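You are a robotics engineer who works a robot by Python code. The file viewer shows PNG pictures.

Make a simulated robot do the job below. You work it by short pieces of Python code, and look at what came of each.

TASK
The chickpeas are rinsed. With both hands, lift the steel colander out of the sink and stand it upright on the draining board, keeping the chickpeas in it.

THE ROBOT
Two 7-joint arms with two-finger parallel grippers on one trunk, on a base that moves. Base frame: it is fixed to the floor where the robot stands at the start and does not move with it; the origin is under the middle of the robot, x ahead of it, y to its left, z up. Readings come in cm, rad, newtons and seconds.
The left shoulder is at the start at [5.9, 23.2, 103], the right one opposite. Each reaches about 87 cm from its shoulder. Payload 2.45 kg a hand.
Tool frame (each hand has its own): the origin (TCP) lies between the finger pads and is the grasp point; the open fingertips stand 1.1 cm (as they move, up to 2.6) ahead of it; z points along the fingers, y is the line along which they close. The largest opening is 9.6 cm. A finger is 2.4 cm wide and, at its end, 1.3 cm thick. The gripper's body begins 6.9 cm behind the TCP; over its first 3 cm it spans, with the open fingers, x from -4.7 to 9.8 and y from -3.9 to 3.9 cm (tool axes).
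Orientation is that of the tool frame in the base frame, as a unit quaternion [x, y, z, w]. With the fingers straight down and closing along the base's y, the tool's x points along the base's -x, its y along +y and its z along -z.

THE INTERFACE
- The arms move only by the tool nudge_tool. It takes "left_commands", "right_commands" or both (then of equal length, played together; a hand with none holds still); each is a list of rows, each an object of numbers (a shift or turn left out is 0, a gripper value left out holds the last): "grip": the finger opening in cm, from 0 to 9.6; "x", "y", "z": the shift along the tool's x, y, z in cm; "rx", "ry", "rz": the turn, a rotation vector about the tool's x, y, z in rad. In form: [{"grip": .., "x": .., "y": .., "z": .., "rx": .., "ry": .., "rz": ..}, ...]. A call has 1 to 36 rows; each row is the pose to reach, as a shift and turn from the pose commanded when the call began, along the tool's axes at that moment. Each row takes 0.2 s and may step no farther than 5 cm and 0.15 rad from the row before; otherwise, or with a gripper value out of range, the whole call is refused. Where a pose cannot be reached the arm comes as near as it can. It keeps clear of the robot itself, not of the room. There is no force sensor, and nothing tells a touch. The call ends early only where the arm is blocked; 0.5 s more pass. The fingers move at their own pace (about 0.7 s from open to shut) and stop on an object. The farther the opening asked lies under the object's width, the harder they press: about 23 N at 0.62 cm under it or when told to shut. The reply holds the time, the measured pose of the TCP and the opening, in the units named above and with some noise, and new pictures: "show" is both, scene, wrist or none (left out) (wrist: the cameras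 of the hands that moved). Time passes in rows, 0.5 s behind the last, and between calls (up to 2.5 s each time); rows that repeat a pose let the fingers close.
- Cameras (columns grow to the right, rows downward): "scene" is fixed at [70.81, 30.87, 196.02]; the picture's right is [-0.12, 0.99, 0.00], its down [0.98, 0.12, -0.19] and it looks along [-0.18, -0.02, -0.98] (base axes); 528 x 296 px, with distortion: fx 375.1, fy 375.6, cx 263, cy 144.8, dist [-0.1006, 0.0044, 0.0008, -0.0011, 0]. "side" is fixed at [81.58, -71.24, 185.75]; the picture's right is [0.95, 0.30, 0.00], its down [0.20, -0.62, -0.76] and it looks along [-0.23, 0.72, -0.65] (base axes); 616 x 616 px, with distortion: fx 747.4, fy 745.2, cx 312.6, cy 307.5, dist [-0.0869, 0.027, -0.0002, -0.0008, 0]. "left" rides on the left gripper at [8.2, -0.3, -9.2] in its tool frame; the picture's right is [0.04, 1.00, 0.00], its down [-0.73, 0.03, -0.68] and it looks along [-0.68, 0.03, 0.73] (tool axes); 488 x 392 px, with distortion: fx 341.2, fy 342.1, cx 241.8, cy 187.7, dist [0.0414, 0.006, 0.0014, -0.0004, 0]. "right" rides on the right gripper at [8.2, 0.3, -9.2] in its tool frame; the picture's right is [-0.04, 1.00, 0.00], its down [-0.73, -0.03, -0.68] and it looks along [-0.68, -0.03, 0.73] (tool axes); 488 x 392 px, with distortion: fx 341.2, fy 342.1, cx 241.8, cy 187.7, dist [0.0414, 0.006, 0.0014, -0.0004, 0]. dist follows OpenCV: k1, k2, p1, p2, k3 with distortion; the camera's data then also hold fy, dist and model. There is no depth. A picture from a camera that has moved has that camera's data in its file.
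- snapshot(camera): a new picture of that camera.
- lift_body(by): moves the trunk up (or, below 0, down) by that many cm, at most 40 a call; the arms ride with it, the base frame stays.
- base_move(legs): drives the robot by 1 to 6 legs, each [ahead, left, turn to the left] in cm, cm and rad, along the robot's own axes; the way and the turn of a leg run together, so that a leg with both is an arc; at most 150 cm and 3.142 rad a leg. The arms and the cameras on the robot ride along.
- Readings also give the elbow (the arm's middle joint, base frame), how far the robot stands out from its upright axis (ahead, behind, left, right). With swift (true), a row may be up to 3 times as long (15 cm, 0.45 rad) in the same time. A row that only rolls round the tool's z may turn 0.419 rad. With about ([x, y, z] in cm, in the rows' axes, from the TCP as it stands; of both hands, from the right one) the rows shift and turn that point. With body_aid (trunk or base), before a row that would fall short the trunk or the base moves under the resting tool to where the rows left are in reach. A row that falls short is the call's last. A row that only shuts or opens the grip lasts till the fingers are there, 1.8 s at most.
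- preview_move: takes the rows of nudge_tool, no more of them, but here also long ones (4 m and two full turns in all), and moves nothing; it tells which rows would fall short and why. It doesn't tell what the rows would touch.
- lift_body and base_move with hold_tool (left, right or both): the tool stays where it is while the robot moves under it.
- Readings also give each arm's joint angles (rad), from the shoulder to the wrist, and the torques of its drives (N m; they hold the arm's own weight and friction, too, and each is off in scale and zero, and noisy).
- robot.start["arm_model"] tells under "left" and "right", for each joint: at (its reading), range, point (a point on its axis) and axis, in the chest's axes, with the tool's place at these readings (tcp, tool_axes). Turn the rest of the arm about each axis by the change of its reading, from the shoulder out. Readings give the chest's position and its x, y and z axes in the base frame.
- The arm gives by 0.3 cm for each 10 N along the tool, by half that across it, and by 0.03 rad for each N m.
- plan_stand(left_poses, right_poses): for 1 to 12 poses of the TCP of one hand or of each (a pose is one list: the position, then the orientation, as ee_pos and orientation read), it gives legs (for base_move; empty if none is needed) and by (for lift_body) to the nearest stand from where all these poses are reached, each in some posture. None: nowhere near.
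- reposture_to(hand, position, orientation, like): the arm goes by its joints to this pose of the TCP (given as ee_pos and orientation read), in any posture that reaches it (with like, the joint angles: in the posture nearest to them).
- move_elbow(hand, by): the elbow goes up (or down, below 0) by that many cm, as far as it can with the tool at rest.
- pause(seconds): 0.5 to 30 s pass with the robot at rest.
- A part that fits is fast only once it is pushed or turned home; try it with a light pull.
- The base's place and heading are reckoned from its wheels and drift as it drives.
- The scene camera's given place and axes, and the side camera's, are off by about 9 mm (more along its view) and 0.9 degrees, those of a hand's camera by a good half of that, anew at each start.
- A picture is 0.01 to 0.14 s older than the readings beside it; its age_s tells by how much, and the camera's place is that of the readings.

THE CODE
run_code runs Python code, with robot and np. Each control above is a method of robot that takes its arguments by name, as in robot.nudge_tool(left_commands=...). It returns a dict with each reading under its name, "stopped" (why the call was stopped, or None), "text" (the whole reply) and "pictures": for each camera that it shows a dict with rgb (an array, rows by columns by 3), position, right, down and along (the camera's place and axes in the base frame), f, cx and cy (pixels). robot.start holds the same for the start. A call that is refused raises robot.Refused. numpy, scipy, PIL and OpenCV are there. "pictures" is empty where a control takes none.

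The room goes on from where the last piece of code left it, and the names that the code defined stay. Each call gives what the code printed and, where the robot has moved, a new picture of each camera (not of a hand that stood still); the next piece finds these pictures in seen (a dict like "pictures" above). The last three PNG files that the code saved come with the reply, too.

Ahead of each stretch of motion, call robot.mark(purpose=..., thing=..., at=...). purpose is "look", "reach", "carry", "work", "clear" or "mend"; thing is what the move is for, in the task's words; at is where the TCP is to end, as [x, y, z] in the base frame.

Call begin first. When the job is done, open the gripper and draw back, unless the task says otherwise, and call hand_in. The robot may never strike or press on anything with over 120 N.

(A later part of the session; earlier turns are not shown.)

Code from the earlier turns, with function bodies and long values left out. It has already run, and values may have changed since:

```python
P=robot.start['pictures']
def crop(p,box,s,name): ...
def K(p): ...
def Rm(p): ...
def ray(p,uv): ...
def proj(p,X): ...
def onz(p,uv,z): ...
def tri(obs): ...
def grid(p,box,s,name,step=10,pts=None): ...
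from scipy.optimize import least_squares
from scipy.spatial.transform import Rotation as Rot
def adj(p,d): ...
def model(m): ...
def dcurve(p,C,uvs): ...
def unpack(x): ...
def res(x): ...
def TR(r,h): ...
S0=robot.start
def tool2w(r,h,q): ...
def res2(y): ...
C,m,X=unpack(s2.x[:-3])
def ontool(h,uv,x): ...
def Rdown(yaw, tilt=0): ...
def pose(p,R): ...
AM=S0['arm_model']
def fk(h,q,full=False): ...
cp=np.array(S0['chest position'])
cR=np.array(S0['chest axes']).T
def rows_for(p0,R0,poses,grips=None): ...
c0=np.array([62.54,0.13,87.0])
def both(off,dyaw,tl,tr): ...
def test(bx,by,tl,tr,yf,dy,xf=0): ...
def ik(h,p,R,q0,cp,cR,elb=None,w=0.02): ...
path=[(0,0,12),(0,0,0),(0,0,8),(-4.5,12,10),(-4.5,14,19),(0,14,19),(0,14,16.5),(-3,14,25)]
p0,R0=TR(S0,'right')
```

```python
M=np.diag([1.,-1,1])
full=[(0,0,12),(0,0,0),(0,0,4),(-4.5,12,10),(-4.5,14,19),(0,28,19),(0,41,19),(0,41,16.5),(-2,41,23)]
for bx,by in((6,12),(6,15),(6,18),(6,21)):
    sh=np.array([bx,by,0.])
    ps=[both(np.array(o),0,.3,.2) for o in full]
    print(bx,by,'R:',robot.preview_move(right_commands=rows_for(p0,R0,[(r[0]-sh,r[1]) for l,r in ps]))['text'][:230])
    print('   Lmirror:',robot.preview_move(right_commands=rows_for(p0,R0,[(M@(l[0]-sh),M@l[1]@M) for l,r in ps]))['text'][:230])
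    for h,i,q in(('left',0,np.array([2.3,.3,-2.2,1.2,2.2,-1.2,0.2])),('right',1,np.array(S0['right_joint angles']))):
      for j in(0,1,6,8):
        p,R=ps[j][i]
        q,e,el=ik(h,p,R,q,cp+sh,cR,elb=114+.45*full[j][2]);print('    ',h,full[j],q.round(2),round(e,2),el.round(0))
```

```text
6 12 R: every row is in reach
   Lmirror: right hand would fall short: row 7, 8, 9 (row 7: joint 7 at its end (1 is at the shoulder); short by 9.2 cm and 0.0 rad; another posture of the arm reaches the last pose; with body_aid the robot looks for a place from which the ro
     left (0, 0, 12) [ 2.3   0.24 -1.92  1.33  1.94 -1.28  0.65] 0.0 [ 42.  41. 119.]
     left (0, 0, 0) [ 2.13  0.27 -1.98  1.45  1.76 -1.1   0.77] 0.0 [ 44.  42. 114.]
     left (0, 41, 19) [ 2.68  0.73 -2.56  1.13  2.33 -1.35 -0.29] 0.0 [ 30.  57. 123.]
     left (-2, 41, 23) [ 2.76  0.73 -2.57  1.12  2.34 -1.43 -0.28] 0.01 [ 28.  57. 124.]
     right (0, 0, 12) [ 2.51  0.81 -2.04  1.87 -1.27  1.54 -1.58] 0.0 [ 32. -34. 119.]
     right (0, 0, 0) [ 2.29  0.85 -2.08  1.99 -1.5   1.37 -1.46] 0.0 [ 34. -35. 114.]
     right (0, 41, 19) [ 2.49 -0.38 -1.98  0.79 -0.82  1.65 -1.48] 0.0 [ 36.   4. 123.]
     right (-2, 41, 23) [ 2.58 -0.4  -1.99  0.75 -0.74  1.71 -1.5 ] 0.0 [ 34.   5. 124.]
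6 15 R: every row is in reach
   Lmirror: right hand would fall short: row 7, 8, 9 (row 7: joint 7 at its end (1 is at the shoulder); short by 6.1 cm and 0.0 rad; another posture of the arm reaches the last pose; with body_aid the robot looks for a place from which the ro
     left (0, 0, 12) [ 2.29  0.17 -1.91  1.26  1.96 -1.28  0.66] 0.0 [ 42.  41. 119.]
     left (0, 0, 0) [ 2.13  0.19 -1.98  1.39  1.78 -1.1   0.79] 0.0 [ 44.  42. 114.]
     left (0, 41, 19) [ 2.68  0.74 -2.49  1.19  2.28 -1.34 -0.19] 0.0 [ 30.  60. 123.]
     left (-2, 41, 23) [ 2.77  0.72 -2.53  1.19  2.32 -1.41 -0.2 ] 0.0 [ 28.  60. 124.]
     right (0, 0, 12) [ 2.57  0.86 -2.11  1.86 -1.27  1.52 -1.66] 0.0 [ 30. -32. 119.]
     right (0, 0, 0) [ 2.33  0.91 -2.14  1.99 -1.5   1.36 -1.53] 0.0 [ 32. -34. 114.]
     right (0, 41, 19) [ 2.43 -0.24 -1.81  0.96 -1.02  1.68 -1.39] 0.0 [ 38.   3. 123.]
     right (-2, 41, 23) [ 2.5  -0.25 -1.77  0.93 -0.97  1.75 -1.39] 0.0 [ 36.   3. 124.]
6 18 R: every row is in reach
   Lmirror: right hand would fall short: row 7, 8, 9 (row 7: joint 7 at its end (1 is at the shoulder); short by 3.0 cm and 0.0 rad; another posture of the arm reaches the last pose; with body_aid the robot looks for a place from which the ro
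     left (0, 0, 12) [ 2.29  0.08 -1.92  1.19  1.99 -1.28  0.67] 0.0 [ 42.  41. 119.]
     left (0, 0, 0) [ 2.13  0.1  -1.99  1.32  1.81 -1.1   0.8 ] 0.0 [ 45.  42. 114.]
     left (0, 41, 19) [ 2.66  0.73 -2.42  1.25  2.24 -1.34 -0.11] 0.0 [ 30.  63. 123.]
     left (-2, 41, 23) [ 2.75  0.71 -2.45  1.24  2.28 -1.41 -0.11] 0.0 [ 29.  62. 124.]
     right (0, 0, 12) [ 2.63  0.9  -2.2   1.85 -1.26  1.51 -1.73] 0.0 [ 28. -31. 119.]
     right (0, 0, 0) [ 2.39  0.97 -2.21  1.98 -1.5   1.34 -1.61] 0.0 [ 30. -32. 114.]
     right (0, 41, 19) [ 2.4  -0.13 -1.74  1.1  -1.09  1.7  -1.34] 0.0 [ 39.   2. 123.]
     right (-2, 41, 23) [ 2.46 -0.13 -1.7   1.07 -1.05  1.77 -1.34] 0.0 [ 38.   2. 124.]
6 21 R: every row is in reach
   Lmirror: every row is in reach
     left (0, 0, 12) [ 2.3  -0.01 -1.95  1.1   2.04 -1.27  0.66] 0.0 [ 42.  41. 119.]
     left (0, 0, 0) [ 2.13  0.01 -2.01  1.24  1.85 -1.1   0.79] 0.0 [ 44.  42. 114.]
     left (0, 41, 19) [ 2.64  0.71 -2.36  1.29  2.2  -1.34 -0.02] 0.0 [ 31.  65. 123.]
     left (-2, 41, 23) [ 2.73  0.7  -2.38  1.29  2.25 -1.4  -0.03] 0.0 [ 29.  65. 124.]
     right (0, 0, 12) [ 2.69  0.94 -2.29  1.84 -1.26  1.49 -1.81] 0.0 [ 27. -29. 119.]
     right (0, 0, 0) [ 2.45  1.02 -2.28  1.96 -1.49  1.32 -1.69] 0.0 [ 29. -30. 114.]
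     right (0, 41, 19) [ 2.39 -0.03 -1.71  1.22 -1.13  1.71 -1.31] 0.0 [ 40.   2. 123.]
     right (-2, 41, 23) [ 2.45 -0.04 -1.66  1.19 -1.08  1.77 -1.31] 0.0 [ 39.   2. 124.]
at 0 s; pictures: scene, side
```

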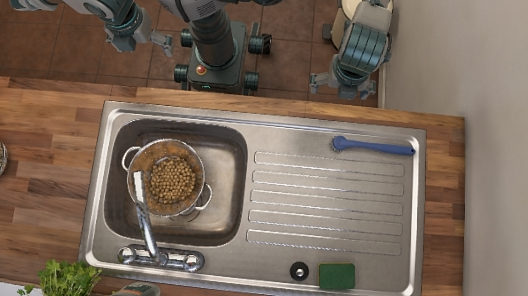

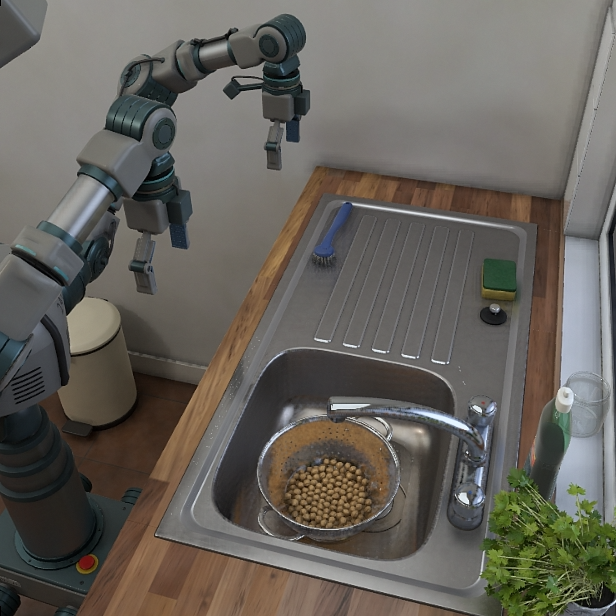

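```python
sh=np.array([6,15,0.])
qs=np.array(S0['left_joint angles'])
for tgt,ez in(((64,20,108),121),((66,15,101),119),((60,28,114),123)):
    q,e,el=ik('left',np.array(tgt),Rdown(-.36,.3),np.array([2.3,.3,-2.,1.2,2.,-1.2,0.5]),cp+sh,cR,elb=ez)
    print(tgt,q.round(2),e.round(2))
    for t in np.linspace(0,1,11):
        T,Rt,pj,_=fk('left',qs+(q-qs)*t,True)
        print('  ',round(t,1),(cp+sh+cR@T).round(0),'el',(cp+sh+cR@pj[3]).round(0),'wr',(cp+sh+cR@pj[5]).round(0),(cR@Rt[:,2]).round(2))
```

```text
(64, 20, 108) [ 2.35  0.35 -1.72  1.37  1.92 -1.5   0.65] 0.0
   0.0 [ 47.  58. 119.] el [ 19.  63. 126.] wr [ 47.  58. 140.] [ 0.  0. -1.]
   0.1 [ 44.  67. 116.] el [ 14.  67. 122.] wr [ 42.  70. 137.] [ 0.11 -0.15 -0.98]
   0.2 [ 43.  71. 111.] el [ 11.  70. 115.] wr [ 39.  78. 130.] [ 0.2  -0.31 -0.93]
   0.3 [ 44.  72. 104.] el [ 12.  72. 109.] wr [ 39.  82. 122.] [ 0.24 -0.46 -0.86]
   0.4 [49. 69. 99.] el [ 16.  73. 103.] wr [ 44.  81. 115.] [ 0.23 -0.58 -0.78]
   0.5 [55. 62. 96.] el [ 22.  71. 100.] wr [ 51.  76. 111.] [ 0.18 -0.67 -0.72]
   0.6 [60. 53. 96.] el [28. 68. 99.] wr [ 58.  67. 111.] [ 0.1  -0.69 -0.72]
   0.7 [63. 43. 99.] el [ 34.  64. 102.] wr [ 63.  56. 115.] [ 0.04 -0.64 -0.77]
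   0.8 [ 65.  33. 102.] el [ 39.  59. 107.] wr [ 64.  44. 119.] [ 0.03 -0.52 -0.85]
   0.9 [ 65.  25. 105.] el [ 41.  53. 114.] wr [ 62.  32. 124.] [ 0.11 -0.33 -0.94]
   1.0 [ 64.  20. 108.] el [ 40.  47. 121.] wr [ 58.  22. 128.] [ 0.28 -0.1  -0.96]
(66, 15, 101) [ 2.28  0.23 -1.82  1.33  1.89 -1.35  0.7 ] 0.0
   0.0 [ 47.  58. 119.] el [ 19.  63. 126.] wr [ 47.  58. 140.] [ 0.  0. -1.]
   0.1 [ 44.  67. 116.] el [ 14.  67. 121.] wr [ 42.  70. 136.] [ 0.11 -0.16 -0.98]
   0.2 [ 43.  72. 109.] el [ 12.  71. 114.] wr [ 39.  79. 128.] [ 0.2  -0.33 -0.92]
   0.3 [ 46.  72. 102.] el [ 13.  72. 107.] wr [ 41.  82. 119.] [ 0.24 -0.48 -0.84]
   0.4 [51. 68. 95.] el [ 17.  72. 101.] wr [ 46.  81. 111.] [ 0.22 -0.61 -0.76]
   0.5 [57. 60. 92.] el [23. 70. 98.] wr [ 54.  75. 107.] [ 0.16 -0.69 -0.71]
   0.6 [62. 50. 92.] el [30. 67. 98.] wr [ 61.  64. 106.] [ 0.08 -0.71 -0.7 ]
   0.7 [65. 39. 94.] el [ 36.  62. 100.] wr [ 65.  52. 109.] [ 0.01 -0.65 -0.76]
   0.8 [66. 28. 96.] el [ 41.  56. 105.] wr [ 66.  39. 114.] [ 0.01 -0.52 -0.85]
   0.9 [66. 20. 99.] el [ 43.  50. 112.] wr [ 64.  27. 118.] [ 0.1  -0.33 -0.94]
   1.0 [ 66.  15. 101.] el [ 42.  43. 119.] wr [ 60.  17. 121.] [ 0.28 -0.1  -0.96]
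(60, 28, 114) [ 2.48  0.54 -1.71  1.47  2.   -1.61  0.59] 0.0
   0.0 [ 47.  58. 119.] el [ 19.  63. 126.] wr [ 47.  58. 140.] [ 0.  0. -1.]
   0.1 [ 43.  66. 117.] el [ 13.  67. 122.] wr [ 41.  69. 138.] [ 0.11 -0.13 -0.99]
   0.2 [ 41.  71. 113.] el [ 11.  70. 116.] wr [ 38.  76. 132.] [ 0.19 -0.28 -0.94]
   0.3 [ 42.  72. 107.] el [ 11.  72. 110.] wr [ 38.  81. 125.] [ 0.24 -0.43 -0.87]
   0.4 [ 46.  69. 103.] el [ 14.  73. 105.] wr [ 41.  81. 119.] [ 0.24 -0.55 -0.8 ]
   0.5 [ 51.  64. 101.] el [ 19.  72. 102.] wr [ 47.  77. 116.] [ 0.2  -0.63 -0.75]
   0.6 [ 56.  56. 101.] el [ 25.  70. 102.] wr [ 53.  70. 116.] [ 0.13 -0.66 -0.74]
   0.7 [ 59.  48. 104.] el [ 31.  67. 104.] wr [ 58.  61. 120.] [ 0.08 -0.62 -0.78]
   0.8 [ 61.  40. 107.] el [ 35.  63. 109.] wr [ 59.  50. 125.] [ 0.07 -0.51 -0.86]
   0.9 [ 61.  33. 111.] el [ 37.  59. 116.] wr [ 58.  40. 130.] [ 0.14 -0.33 -0.93]
   1.0 [ 60.  28. 114.] el [ 35.  53. 123.] wr [ 54.  30. 134.] [ 0.28 -0.1  -0.96]
at 0 s; pictures: none, as the robot has not moved
```

```python
for tgt,ez in(((62,19,108),121),((62,19,108),127),((60,22,112),124),((60,22,112),130),((58,25,116),126),((58,25,116),131),((60,22,112),116)):
    q,e,el=ik('left',np.array(tgt),Rdown(-.36,.3),np.array([2.3,.3,-2.,1.2,2.,-1.2,0.5]),cp,cR,elb=ez)
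    Ts=np.array([cp+cR@fk('left',qs+(q-qs)*t)[0] for t in np.linspace(0,1,21)])
    a=Ts[0];b=Ts[-1];u=(b-a)/np.linalg.norm(b-a)
    dev=np.linalg.norm(Ts-(a+np.outer(np.clip((Ts-a)@u,0,np.linalg.norm(b-a)),u)),axis=1).max()
    print(tgt,ez,q.round(2),e.round(2),el.round(0),'zmin',Ts[:,2].min().round(1),'dev',dev.round(1),'len',np.linalg.norm(np.diff(Ts,axis=0),axis=1).sum().round(0))
```

```text
(62, 19, 108) 121 [ 2.43  0.55 -1.93  1.3   2.   -1.45  0.33] 0.0 [ 31.  39. 121.] zmin 95.2 dev 24.8 len 80.0
(62, 19, 108) 127 [ 2.67  0.41 -2.41  1.3   2.4  -1.22  0.16] 0.0 [ 28.  35. 127.] zmin 94.3 dev 24.2 len 82.0
(60, 22, 112) 124 [ 2.58  0.58 -2.07  1.3   2.13 -1.47  0.25] 0.0 [ 28.  40. 124.] zmin 97.1 dev 23.5 len 78.0
(60, 22, 112) 130 [ 2.81  0.39 -2.57  1.3   2.55 -1.26  0.03] 0.01 [ 24.  35. 130.] zmin 95.7 dev 23.4 len 82.0
(58, 25, 116) 126 [ 2.7   0.59 -2.16  1.26  2.22 -1.52  0.16] 0.0 [ 25.  40. 126.] zmin 98.5 dev 22.5 len 76.0
(58, 25, 116) 131 [ 2.87  0.44 -2.57  1.26  2.55 -1.36 -0.01] 0.01 [ 22.  36. 130.] zmin 97.0 dev 23.0 len 81.0
(60, 22, 112) 116 [ 2.2   0.63 -1.41  1.3   1.71 -1.79  0.36] 0.0 [ 32.  41. 116.] zmin 97.9 dev 23.8 len 78.0
at 0 s; pictures: none, as the robot has not moved
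```

```python
tgt=np.array([60,23,113.]);RLg=Rdown(-.36,.3)
q,e,el=ik('left',tgt,RLg,np.array([2.3,.3,-2.,1.2,2.,-1.2,0.5]),cp,cR,elb=120)
print(q.round(2),e,el)
robot.mark(purpose='reach',thing='steel colander, left handle',at=tgt.tolist())
try:
    r=robot.reposture_to(hand='left',position=tgt.tolist(),orientation=pose(tgt,RLg)[3:],like=[float(a) for a in q]);print(r['text'])
except robot.Refused as ex: print('refused',ex)
```

```text
[ 2.4   0.63 -1.71  1.26  1.91 -1.66  0.29] 3.653293805961012e-14 [ 29.90571972  41.16172411 120.        ]
refused it found no way there; nothing moved
at 0 s; pictures: scene, side
```

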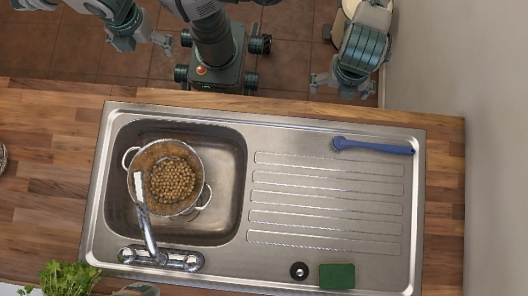

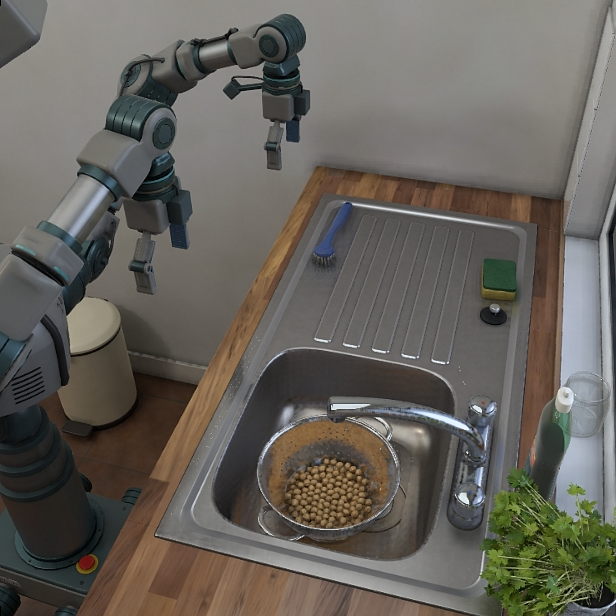

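```python
from scipy.optimize import minimize
rgL=np.array(AM['left']['range'])
def pathT(qa,qb,n=15): 
    o=[fk('left',qa+(qb-qa)*t,True) for t in np.linspace(0,1,n)]
    return np.array([cp+cR@a[0] for a in o]),np.array([cp+cR@a[2][3] for a in o]),np.array([cp+cR@a[2][5] for a in o]),cR@o[-1][1]
def devi(Ts):
    a=Ts[0];b=Ts[-1];u=(b-a)/np.linalg.norm(b-a)
    return np.linalg.norm(Ts-(a+np.outer(np.clip((Ts-a)@u,0,np.linalg.norm(b-a)),u)),axis=1).max()
hov=np.array([64.5,14.9,97.])
def cost(q,q2max):
    Ts,E,W,R=pathT(qs,q)
    L=np.linalg.norm(np.diff(Ts,axis=0),axis=1).sum()+np.linalg.norm(Ts[-1]-hov)
    ang=np.linalg.norm(Rot.from_matrix(R@RLg.T).as_rotvec())
    h=lambda v:max(v,0)**2
    return L+8*ang**2+5*h(devi(Ts)-17)+5*h(Ts[-1,2]-3.5-Ts[:,2].min())+5*h(99-Ts[:,2].min())+500*h(q[1]-q2max)+2*h(108-E[-1,2])+2*h(99-E[:,2].min())+0.15*np.linalg.norm(Ts[-1]-hov)
qf=np.array([2.3,.45,-2.0,1.3,2.0,-1.3,.35])
for q2max in(1.2,.9,.6):
    o=minimize(cost,qs+(qf-qs)*.75,args=(q2max,),method='SLSQP',bounds=[(a+.06,b-.06) for a,b in rgL],options=dict(maxiter=80))
    Ts,E,W,R=pathT(qs,o.x)
    print(q2max,round(o.fun,1),o.x.round(2),'T',Ts[-1].round(1),'zmin',Ts[:,2].min().round(1),'dev',devi(Ts).round(1),'E',E[-1].round(0),E[:,2].min().round(0),'W',W[:,1].max().round(0),R[:,2].round(2))
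```

```text
1.2 78.2 [ 2.03  1.2  -1.25  2.01  1.89 -1.5   0.51] T [ 46.7  26.2 105.1] zmin 102.2 dev 17.0 E [ 20.  54. 108.] 104.0 W 59.0 [ 0.35 -0.38 -0.86]
0.9 83.2 [ 1.91  0.93 -0.99  2.11  1.88 -1.94  0.9 ] T [ 40.7  21.7 105. ] zmin 101.4 dev 17.0 E [ 28.  49. 108.] 101.0 W 57.0 [ 0.19 -0.11 -0.98]
0.6 95.9 [ 1.89  0.65 -0.93  2.25  1.9  -1.95  1.3 ] T [ 35.7  12.2 103.8] zmin 100.2 dev 17.0 E [ 34.  42. 108.] 99.0 W 56.0 [ 0.21 -0.11 -0.97]
at 0 s; pictures: none, as the robot has not moved
```

```python
qm=np.array([2.06,1.17,-1.28,1.97,1.89,-1.52,0.5])
Ts,E,W,R=pathT(qs,qm)
print(Ts[-1].round(1),Ts[:,2].min(),devi(Ts),E[-1].round(0),R[:,2].round(2))
robot.mark(purpose='reach',thing='steel colander, left handle',at=Ts[-1].round(1).tolist())
try:
    r=robot.reposture_to(hand='left',position=Ts[-1].tolist(),orientation=pose(Ts[-1],R)[3:],like=[float(a) for a in qm]);print(r['text'])
except robot.Refused as ex: print('refused',ex)
```

```text
[ 47.4  26.2 105.6] 102.24301276352583 17.33690515912101 [ 21.  54. 108.] [ 0.33 -0.36 -0.87]
t: 4.9
left_ee_pos: [47.48, 26.13, 105.5]
left_orientation: [0.189, 0.948, -0.15, 0.206]
left_opening: 9.6
left_joint angles: [1.979, 1.164, -1.185, 1.99, 1.868, -1.548, 0.524]
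left_joint torques: [12.84, -2.75, 7.2, -2.21, -0.09, 0.57, 0.01]
left_elbow: [21.3, 53.97, 107.97]
right_ee_pos: [38.23, 1.15, 123.45]
right_orientation: [0.0, 1.0, -0.002, -0.001]
right_opening: 9.58
right_joint angles: [2.602, 0.155, -1.464, 1.236, -0.794, 2.0, -1.834]
right_joint torques: [12.58, 5.15, 5.94, -3.96, -0.12, 0.14, 0.09]
right_elbow: [28.46, -25.67, 129.55]
trunk travel left (down, up): [-20.0, 36.7]
robot x, y, heading: [-0.21, -0.11, -0.004]
stands out: [51.3, 27.6, 61.4, 32.3]
chest position: [4.34, 0.3, 103.69]
chest axes: [[0.9822, -0.0004, -0.188], [0.0, 1.0, -0.0022], [0.188, 0.0022, 0.9822]]
at 5 s; pictures: scene, left, side
```

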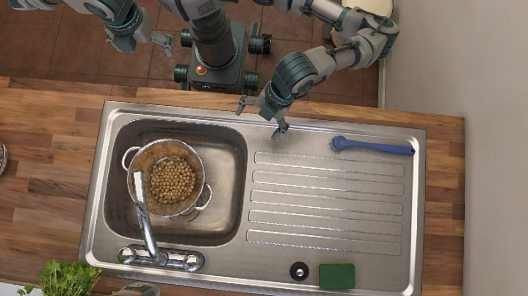

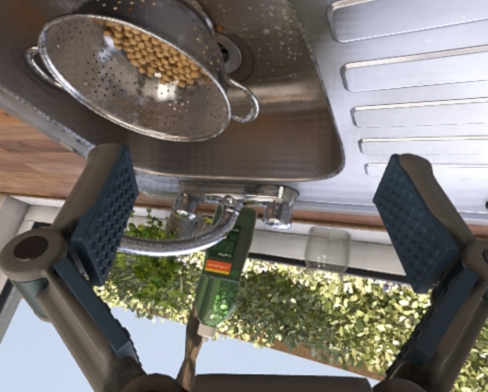

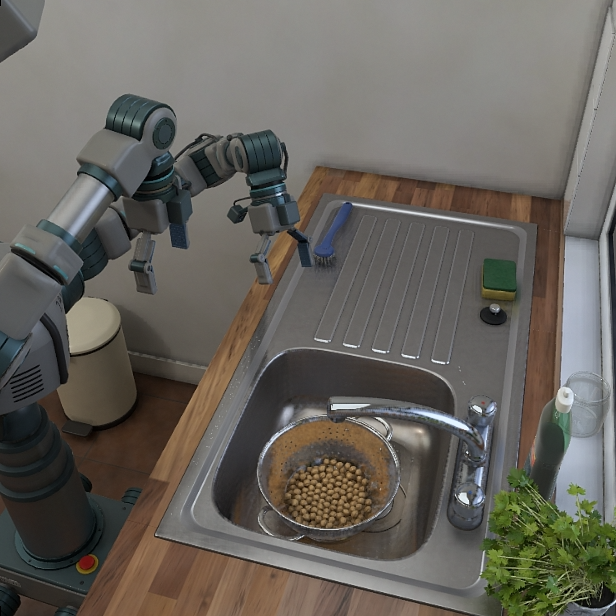

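```python
S1=r; L1=seen['left']
def corr(h,p,Cc=None):
    Cc=Cc or C
    R0=Rm(P[h]);R1=Rm(Cc[h]);dp=R0@(Cc[h]['position']-P[h]['position'])
    Rp=Rm(p);Rn=R1@R0.T@Rp
    q=dict(p);q['position']=np.array(p['position'])+Rp.T@dp;q['right'],q['down'],q['along']=Rn
    return q
ring,hA,hB=model(m);allp=np.r_[ring[::3],hA[::4],hB[::4]]
grid(L1,(10,0,290,160),5,'a.png',step=10,pts=proj(corr('left',L1),allp))
grid(L1,(90,150,330,290),5,'b.png',step=10)
```

```text
at 5 s; pictures: a.png, b.png
```

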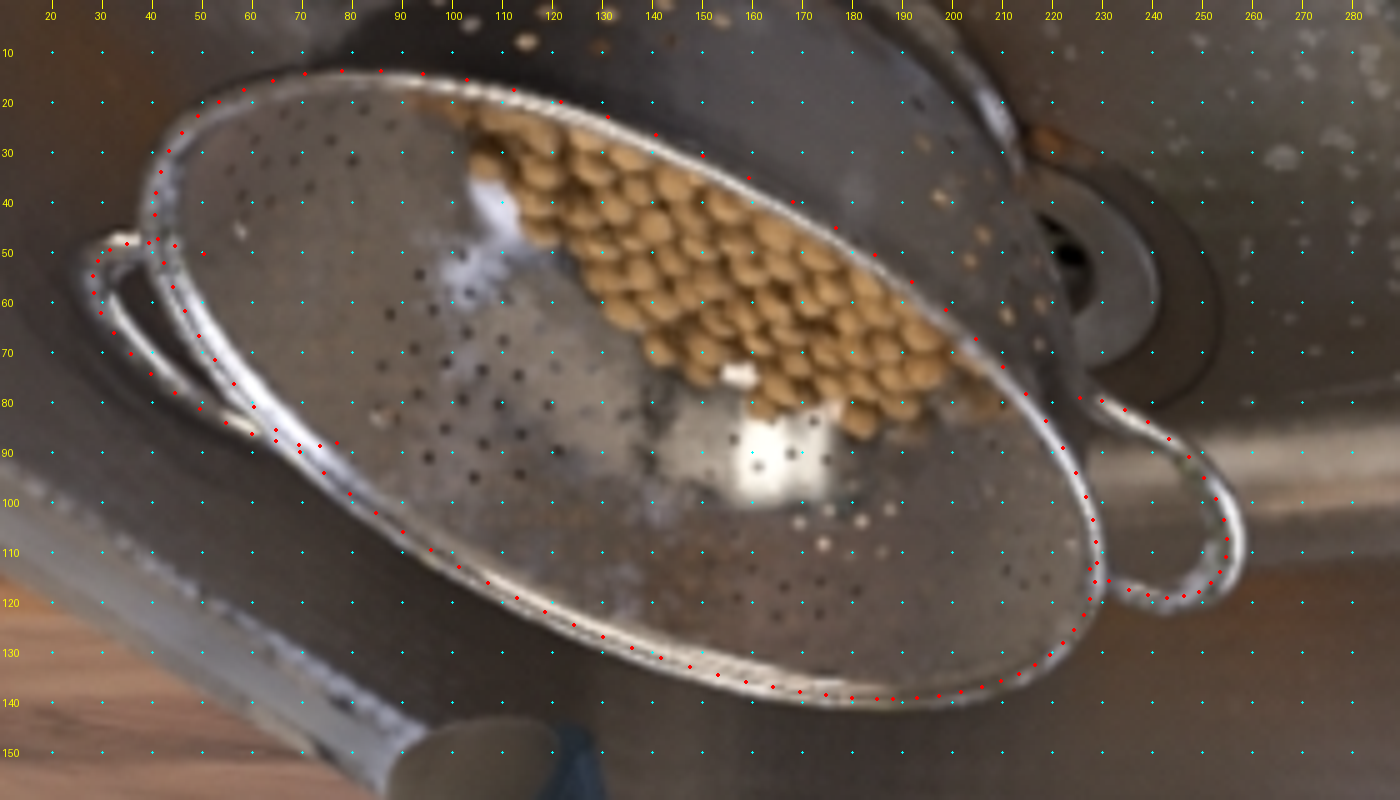

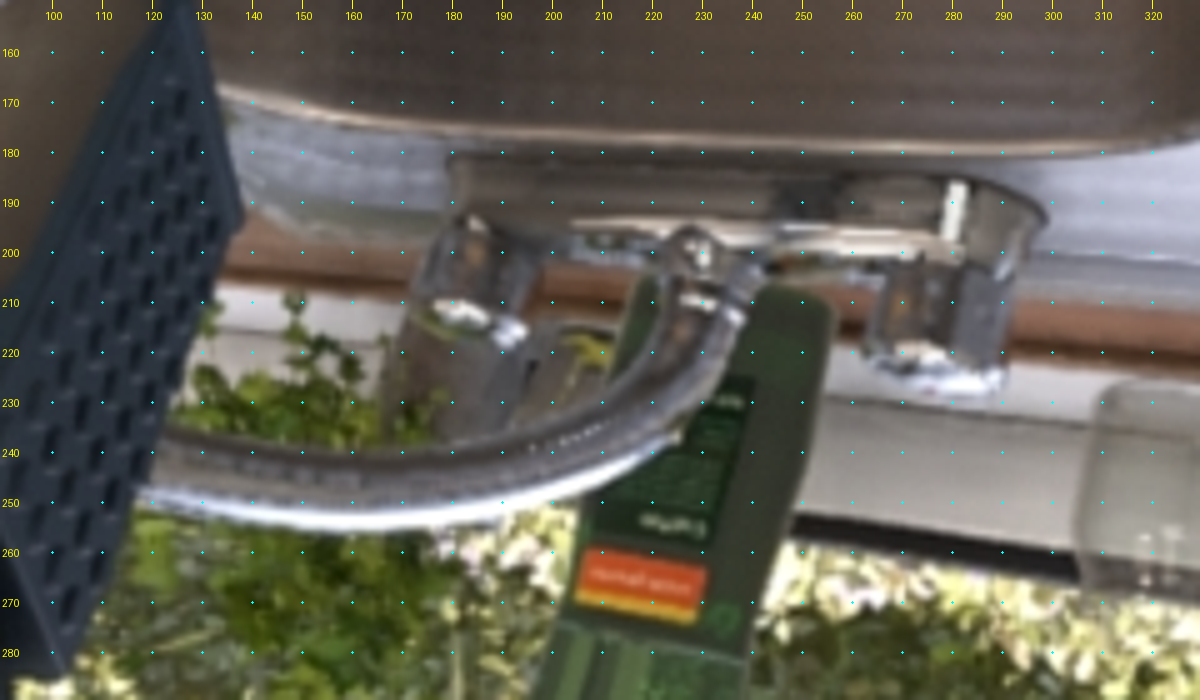

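```python
def grasp(m,side,t,lean,ahead=1.0):
    cx,cy,cz,r,yaw,a,b,r0,z0,sl=m
    u=side*np.array([np.cos(yaw),np.sin(yaw),0]);v=np.array([-u[1],u[0],0])
    w=np.array([cx,cy,cz])+(r0+a*np.cos(t))*u+b*np.sin(t)*v+[0,0,z0+sl*a*np.cos(t)]
    n=np.cos(t)/a*u+np.sin(t)/b*v;n/=np.linalg.norm(n);ny=n*side
    R=Rdown(np.arctan2(ny[1],ny[0])-np.pi/2,lean)
    return w-R[:,2]*ahead,R,w
def boxd(Q,lo,hi): return np.linalg.norm(np.maximum(np.maximum(lo-Q,Q-hi),0),axis=1)
def clear(m,p,R,op,side):
    ring,hA,hB=model(m);H=hA if side>0 else hB;out={}
    for nm,sg in(('out',side),('in',-side)):
        ys=sorted([sg*op/2,sg*(op/2+1.3)]);lo=np.array([-1.2,ys[0],-2.]);hi=np.array([1.2,ys[1],12.])
        out[nm+'-wire']=round(boxd((H-p)@R,lo,hi).min()-.35,2)
        if nm=='in': out['in-rim']=round(boxd((ring-p)@R,lo,hi).min()-.3,2)
    cs=np.array([[x,side*(op/2+th_),z] for x in(-1.2,1.2) for th_,z in((1.3,2.5),(1.3,-1.5),(1.8,-2.4))])@R.T+p
    out['ymin']=cs[:,1].round(2).tolist()[:3];out['z']=cs[:3,2].round(1).tolist()
    return out
for t in(0,-.25,-.35,-.45):
    for op in(1.6,1.9):
        p,R,w=grasp(m,-1,t,.2);print(t,op,w.round(2),clear(m,p,R,op,-1))
p,R,w=grasp(m,1,0,.3);print(w,clear(m,p,R,1.9,1))
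p,R,w=grasp(m,1,-.15,.3);print(w,clear(m,p,R,1.9,1))
```

```text
0 1.6 [ 57.37 -13.42  86.55] {'out-wire': np.float64(0.45), 'in-wire': np.float64(0.28), 'in-rim': np.float64(0.78), 'ymin': [-15.91, -15.63, -16.03], 'z': [85.3, 89.2, 90.1]}
0 1.9 [ 57.37 -13.42  86.55] {'out-wire': np.float64(0.6), 'in-wire': np.float64(0.42), 'in-rim': np.float64(0.63), 'ymin': [-16.05, -15.77, -16.17], 'z': [85.3, 89.2, 90.1]}
-0.25 1.6 [ 56.53 -13.01  86.53] {'out-wire': np.float64(0.45), 'in-wire': np.float64(0.27), 'in-rim': np.float64(0.63), 'ymin': [-15.57, -15.16, -15.49], 'z': [85.3, 89.2, 90.1]}
-0.25 1.9 [ 56.53 -13.01  86.53] {'out-wire': np.float64(0.6), 'in-wire': np.float64(0.41), 'in-rim': np.float64(0.48), 'ymin': [-15.7, -15.28, -15.62], 'z': [85.3, 89.2, 90.1]}
-0.35 1.6 [ 56.22 -12.81  86.52] {'out-wire': np.float64(0.45), 'in-wire': np.float64(0.26), 'in-rim': np.float64(0.51), 'ymin': [-15.37, -14.91, -15.21], 'z': [85.3, 89.2, 90.1]}
-0.35 1.9 [ 56.22 -12.81  86.52] {'out-wire': np.float64(0.6), 'in-wire': np.float64(0.39), 'in-rim': np.float64(0.36), 'ymin': [-15.49, -15.03, -15.33], 'z': [85.3, 89.2, 90.1]}
-0.45 1.6 [ 55.93 -12.58  86.5 ] {'out-wire': np.float64(0.45), 'in-wire': np.float64(0.24), 'in-rim': np.float64(0.39), 'ymin': [-15.14, -14.62, -14.89], 'z': [85.3, 89.2, 90.1]}
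-0.45 1.9 [ 55.93 -12.58  86.5 ] {'out-wire': np.float64(0.6), 'in-wire': np.float64(0.38), 'in-rim': np.float64(0.25), 'ymin': [-15.25, -14.74, -15.0], 'z': [85.3, 89.2, 90.1]}
[67.72102245 13.67908316 86.55152944] {'out-wire': np.float64(0.6), 'in-wire': np.float64(0.41), 'in-rim': np.float64(0.63), 'ymin': [15.21, 15.64, 16.2], 'z': [85.5, 89.3, 90.2]}
[68.2357767  13.44933803 86.54553568] {'out-wire': np.float64(0.6), 'in-wire': np.float64(0.39), 'in-rim': np.float64(0.57), 'ymin': [14.72, 15.26, 15.83], 'z': [85.5, 89.3, 90.1]}
at 5 s; pictures: none, as the robot has not moved
```

```python
from scipy.spatial.transform import Slerp
def ease(n): 
    t=np.arange(1,n+1)/n; return t*t*(3-2*t)
def bez(ps,s):
    ps=[np.array(a,float) for a in ps]
    while len(ps)>1: ps=[a+(b-a)*s for a,b in zip(ps[:-1],ps[1:])]
    return ps[0]
def slerp(Ra,Rb,s): return Ra@Rot.from_rotvec(s*Rot.from_matrix(Ra.T@Rb).as_rotvec()).as_matrix()
cmd={'left':(Ts[-1].copy(),R_:=pathT(qs,qm)[3]),'right':TR(S1,'right')}
cmd['left']=TR(S1,'left')
G={'left':grasp(m,1,-.12,.3),'right':grasp(m,-1,-.33,.2)}
OP={'left':1.9,'right':1.7}
n=15;rows={};ends={}
for h in G:
    p0,R0=cmd[h];pg,Rg,_=G[h];ph=pg-7*Rg[:,2]
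    ps=[(bez([p0,ph-Rg[:,2]*(10 if h=='right' else 6),ph],s),slerp(R0,Rg,min(1,s*1.1))) for s in ease(n)]
    gr=[9.58+(OP[h]-9.58)*min(1,(i+1)/10) for i in range(n)]
    rows[h]=rows_for(p0,R0,ps,gr);ends[h]=ps[-1];print(h,ph.round(1),np.linalg.norm(np.diff([p0]+[a[0] for a in ps],axis=0),axis=1).max())
pv=robot.preview_move(left_commands=rows['left'],right_commands=rows['right']);print(pv['text'])
if 'every row' in pv['text'] and 'short' not in pv['text']:
    robot.mark(purpose='reach',thing='steel colander, both handles',at=ends['right'][0].round(1).tolist())
    S2=robot.nudge_tool(left_commands=rows['left'],right_commands=rows['right']);print(S2['text']);cmd=ends
```

```text
left [66.  14.5 94.2] 2.8835036285396116
right [ 55.  -11.9  94.4] 3.9961181465560034
every row is in reach
t: 9.0
left_ee_pos: [66.0, 14.56, 94.25]
left_orientation: [0.223, 0.963, -0.032, 0.144]
left_opening: 1.94
left_joint angles: [1.899, 0.527, -1.452, 1.34, 1.534, -1.501, 0.365]
left_joint torques: [22.51, 0.15, 8.79, -0.41, -0.06, 0.23, 0.01]
left_elbow: [36.9, 37.93, 107.35]
right_ee_pos: [54.99, -12.16, 94.52]
right_orientation: [0.299, 0.949, -0.028, 0.093]
right_opening: 1.74
right_joint angles: [2.274, 0.482, -1.906, 1.681, -1.33, 1.477, -1.414]
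right_joint torques: [17.42, -0.17, 8.25, -3.63, -0.36, 0.06, 0.03]
right_elbow: [34.14, -36.62, 117.67]
left joints allow a turn about the tool's z of: [3.316, -2.618]
right joints allow a turn about the tool's z of: [4.712, -1.571]
trunk travel left (down, up): [-20.0, 36.7]
robot x, y, heading: [-0.21, -0.11, -0.004]
stands out: [68.7, 27.6, 45.3, 44.0]
chest position: [4.63, 0.01, 103.13]
chest axes: [[0.9809, -0.0001, -0.1943], [0.0, 1.0, -0.0004], [0.1943, 0.0004, 0.9809]]
at 9 s; pictures: scene, right, left, side
```

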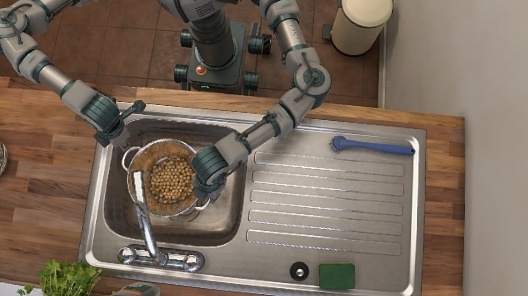

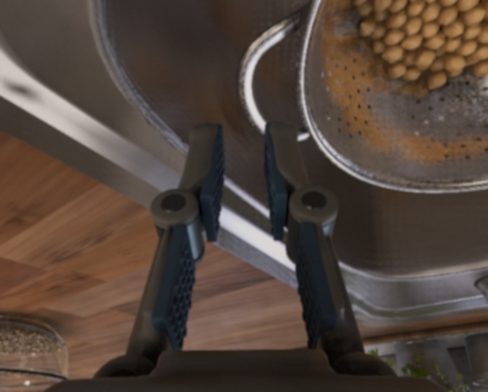

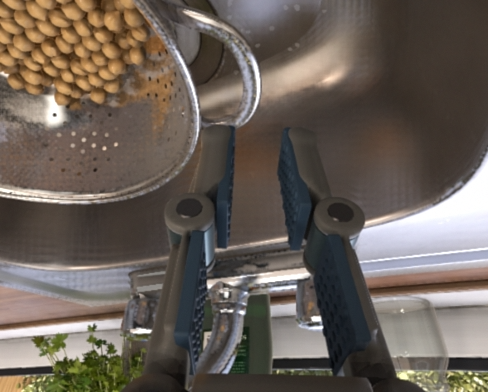

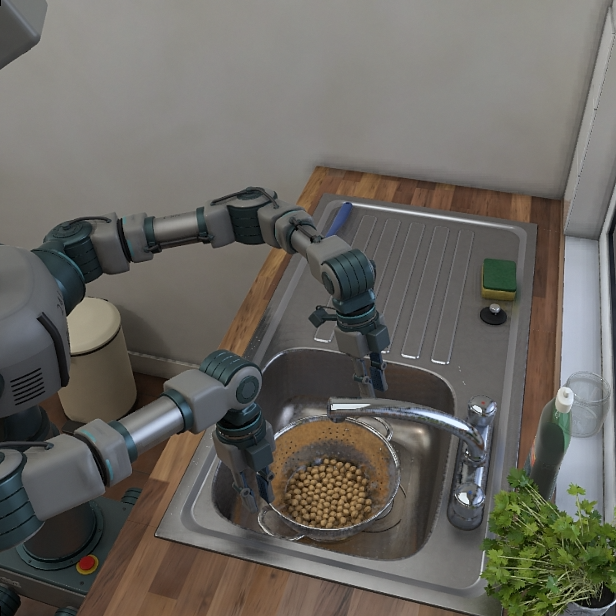

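```python
L2=robot.snapshot(camera='left');R2=robot.snapshot(camera='right')
print(L2['text'])
SL=L2;SR=R2;L2=L2['pictures']['left'];R2=R2['pictures']['right']
allp=np.r_[ring[::2],hA[::3],hB[::3]]
def pads(S,h,op):
    t,R=TR(S2,h);return np.array([[x,y*op/2,2.5] for x in(1.12,-1.12) for y in(-1,1)])@R.T+t
grid(L2,(130,0,370,260),5,'a.png',step=10,pts=proj(corr('left',L2),np.r_[allp,pads(S2,'left',1.94)]))
grid(R2,(130,0,370,260),5,'b.png',step=10,pts=proj(corr('right',R2),np.r_[allp,pads(S2,'right',1.74)]))
```

```text
taken
at 9 s; pictures: a.png, b.png
```

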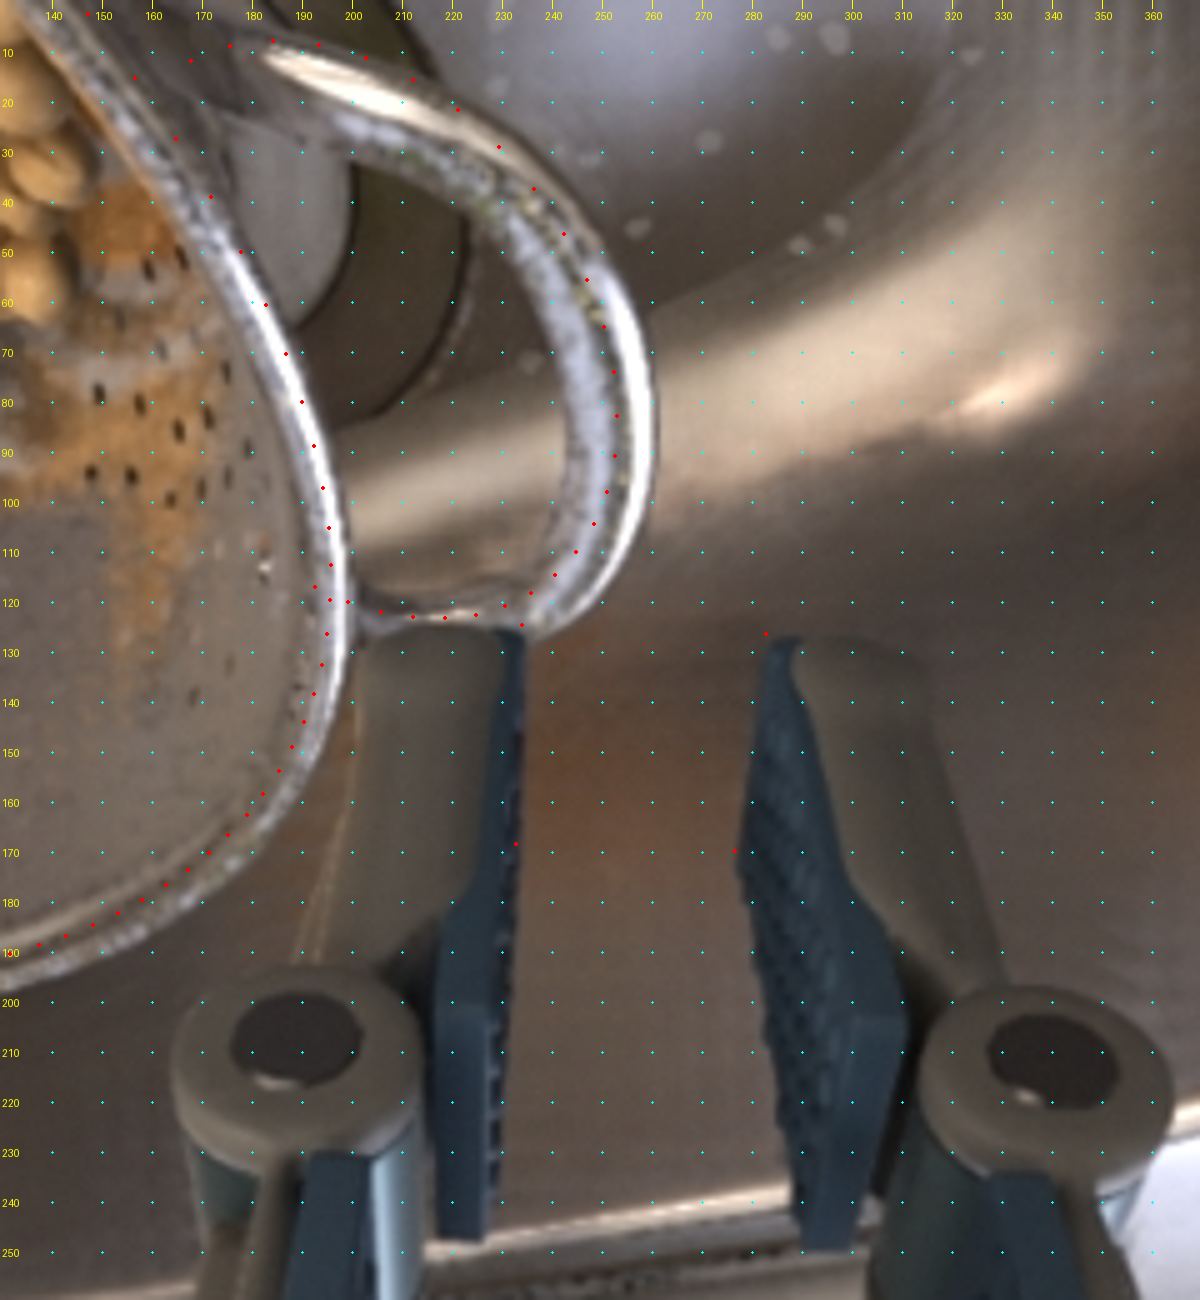

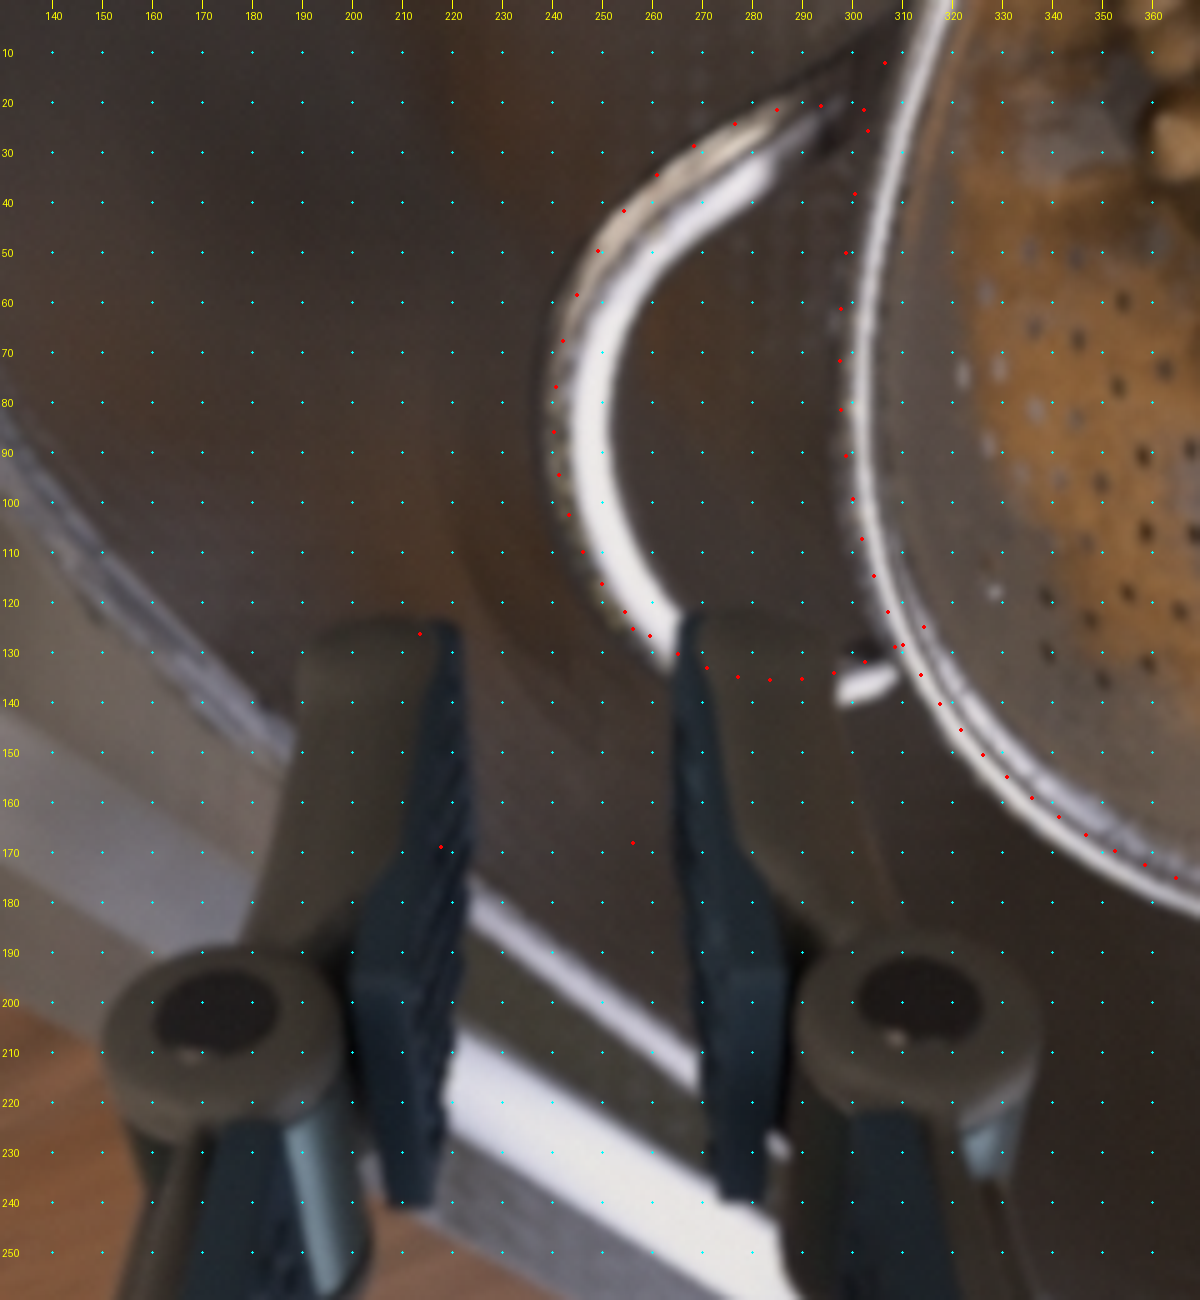

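```python
def toolfromcam(h,p):
    t0,R0=TR(S0,h);Rc0=Rm(P[h]).T
    Rrel=Rc0.T@R0;trel=Rc0.T@(t0-P[h]['position'])
    Rc=Rm(p).T;return np.array(p['position'])+Rc@trel,Rc@Rrel
obs={'left':dict(w=[(190,16),(210,24),(228,36),(242,52),(249,68),(251.5,85),(250,102),(244,115),(232,123)],r=[(160,30),(175,52),(186,75),(193,100),(195,125),(191,148),(180,167),(160,183)],f=[(234.5,125.5),(284,127),(233,170),(276.5,171)]),
'right':dict(w=[(285,25),(270,34),(256,47),(247,63),(244,80),(245,97),(250,112),(260,126)],r=[(309,25),(304,50),(301,80),(302,103),(309,126),(320,145),(335,160)],f=[(221,124),(266,123),(225,168),(264,166)])}
for h,p in(('left',L2),('right',R2)):
    t,R=toolfromcam(h,p);c=corr(h,p);print(h,'tool',t.round(2),'cmd',cmd[h][0].round(2),Rot.from_matrix(cmd[h][1].T@R).as_rotvec().round(3))
    o=R.T@(c['position']-t);d=ray(c,obs[h]['f'])@R
    print(' tips',(o+d*((2.5-o[2])/d[:,2])[:,None]).round(2).tolist())
    zz=np.array([86.05,86.2,86.4,86.5,86.55,86.55,86.5,86.35,86.2])[:len(obs[h]['w'])]
    W=np.array([onz(c,uv,z) for uv,z in zip(obs[h]['w'],zz)])
    print(' wire',((W-t)@R).round(2).tolist())
    print(' rim',((onz(c,obs[h]['r'],87.0)-t)@R).round(2).tolist())
c=corr('right',R2)
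print('wall edge',onz(c,[(100,40),(112,60),(133,90),(150,112),(185,147),(225,180),(265,210)],89.8).round(2))
grid(R2,(60,0,300,260),4,'b.png',step=10)
```

```text
left tool [66.01 14.56 94.16] cmd [66.01 14.53 94.19] [-0.002  0.004  0.001]
 tips [[1.0, -0.95, 2.5], [1.01, 1.04, 2.5], [-1.3, -0.96, 2.5], [-1.28, 0.99, 2.5]]
 wire [[3.54, -3.1, 7.39], [3.26, -2.2, 7.32], [2.8, -1.38, 7.26], [2.05, -0.7, 7.38], [1.18, -0.31, 7.59], [0.13, -0.12, 7.92], [-1.1, -0.12, 8.35], [-2.25, -0.42, 8.85], [-3.09, -1.13, 9.26]]
 rim [[3.17, -4.33, 6.51], [2.13, -3.83, 6.83], [0.86, -3.46, 7.22], [-0.77, -3.27, 7.71], [-2.73, -3.33, 8.31], [-4.91, -3.78, 8.98], [-7.08, -4.77, 9.64], [-9.27, -6.57, 10.3]]
right tool [ 55.13 -11.83  94.31] cmd [ 54.98 -11.94  94.36] [0.002 0.004 0.   ]
 tips [[0.99, -0.91, 2.5], [0.99, 0.95, 2.5], [-1.34, -0.89, 2.5], [-1.27, 0.9, 2.5]]
 wire [[3.1, 2.09, 7.8], [2.74, 1.38, 7.72], [2.18, 0.69, 7.63], [1.37, 0.23, 7.69], [0.39, 0.05, 7.83], [-0.71, 0.08, 8.05], [-1.83, 0.36, 8.32], [-3.06, 0.97, 8.72]]
 rim [[3.38, 3.06, 6.78], [2.19, 2.99, 7.01], [0.53, 3.04, 7.34], [-0.96, 3.26, 7.64], [-2.68, 3.88, 7.98], [-4.32, 4.8, 8.3], [-5.78, 6.03, 8.59]]
wall edge [[ 49.47 -14.43  89.8 ]
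 [ 50.26 -14.78  89.8 ]
 [ 51.69 -15.27  89.8 ]
 [ 52.96 -15.64  89.8 ]
 [ 55.63 -15.99  89.8 ]
 [ 59.08 -16.09  89.8 ]
 [ 63.23 -16.    89.8 ]]
at 9 s; pictures: b.png
```

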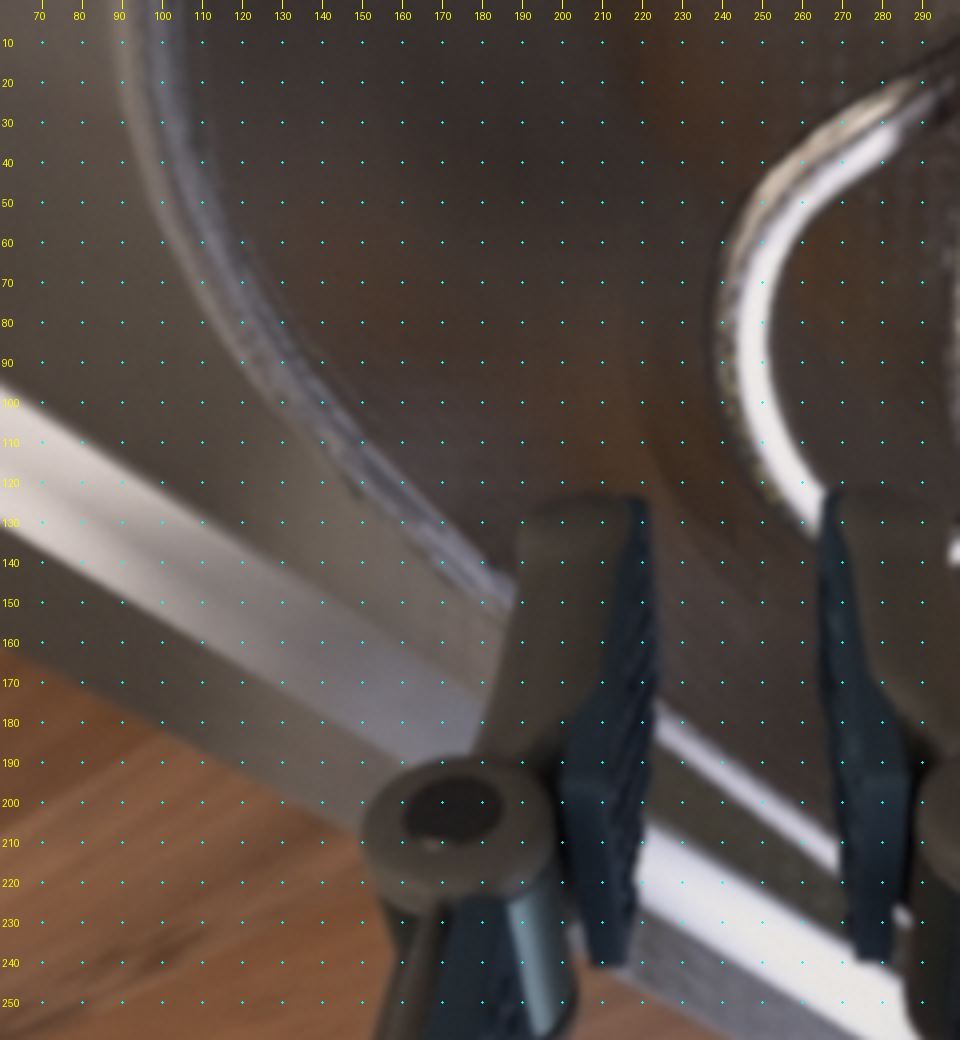

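```python
trim={'left':np.array([-.3,-.25,7.0]),'right':np.array([-.05,.14,6.9])}
n=7;rows={};ends={}
for h in G:
    p0,R0=cmd[h]
    ps=[(p0+R0@(trim[h]*np.array([min(1,s*3),min(1,s*3),s])),R0) for s in ease(n)]
    rows[h]=rows_for(p0,R0,ps);ends[h]=ps[-1]
robot.mark(purpose='reach',thing='steel colander, both handles',at=ends['right'][0].round(1).tolist())
S3=robot.nudge_tool(left_commands=rows['left'],right_commands=rows['right']);print(S3['text'],S3['stopped']);cmd=ends
print({h:cmd[h][0].round(2) for h in cmd})
```

```text
t: 11.0
left_ee_pos: [67.97, 13.32, 87.75]
left_orientation: [0.223, 0.963, -0.032, 0.144]
left_opening: 1.94
left_joint angles: [1.787, 0.476, -1.477, 1.272, 1.459, -1.398, 0.346]
left_joint torques: [22.36, 0.46, 7.64, -0.59, -0.22, 0.34, 0.0]
left_elbow: [37.8, 36.45, 104.52]
right_ee_pos: [56.1, -12.67, 87.91]
right_orientation: [0.299, 0.949, -0.028, 0.093]
right_opening: 1.74
right_joint angles: [2.166, 0.483, -1.97, 1.689, -1.431, 1.368, -1.393]
right_joint torques: [17.15, 2.35, 7.4, -2.72, -0.62, 0.46, 0.14]
right_elbow: [35.47, -36.68, 114.72]
left joints allow a turn about the tool's z of: [3.316, -2.618]
right joints allow a turn about the tool's z of: [4.538, -1.571]
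trunk travel left (down, up): [-20.0, 36.7]
robot x, y, heading: [-0.21, -0.11, -0.004]
stands out: [70.6, 27.6, 43.6, 44.2]
chest position: [4.45, 0.11, 103.45]
chest axes: [[0.9816, -0.0001, -0.1911], [-0.0001, 1.0, -0.0007], [0.1911, 0.0007, 0.9816]] None
{'left': array([68.02, 13.28, 87.59]), 'right': array([ 56.22, -12.64,  87.61])}
at 11 s; pictures: scene, right, left, side
```

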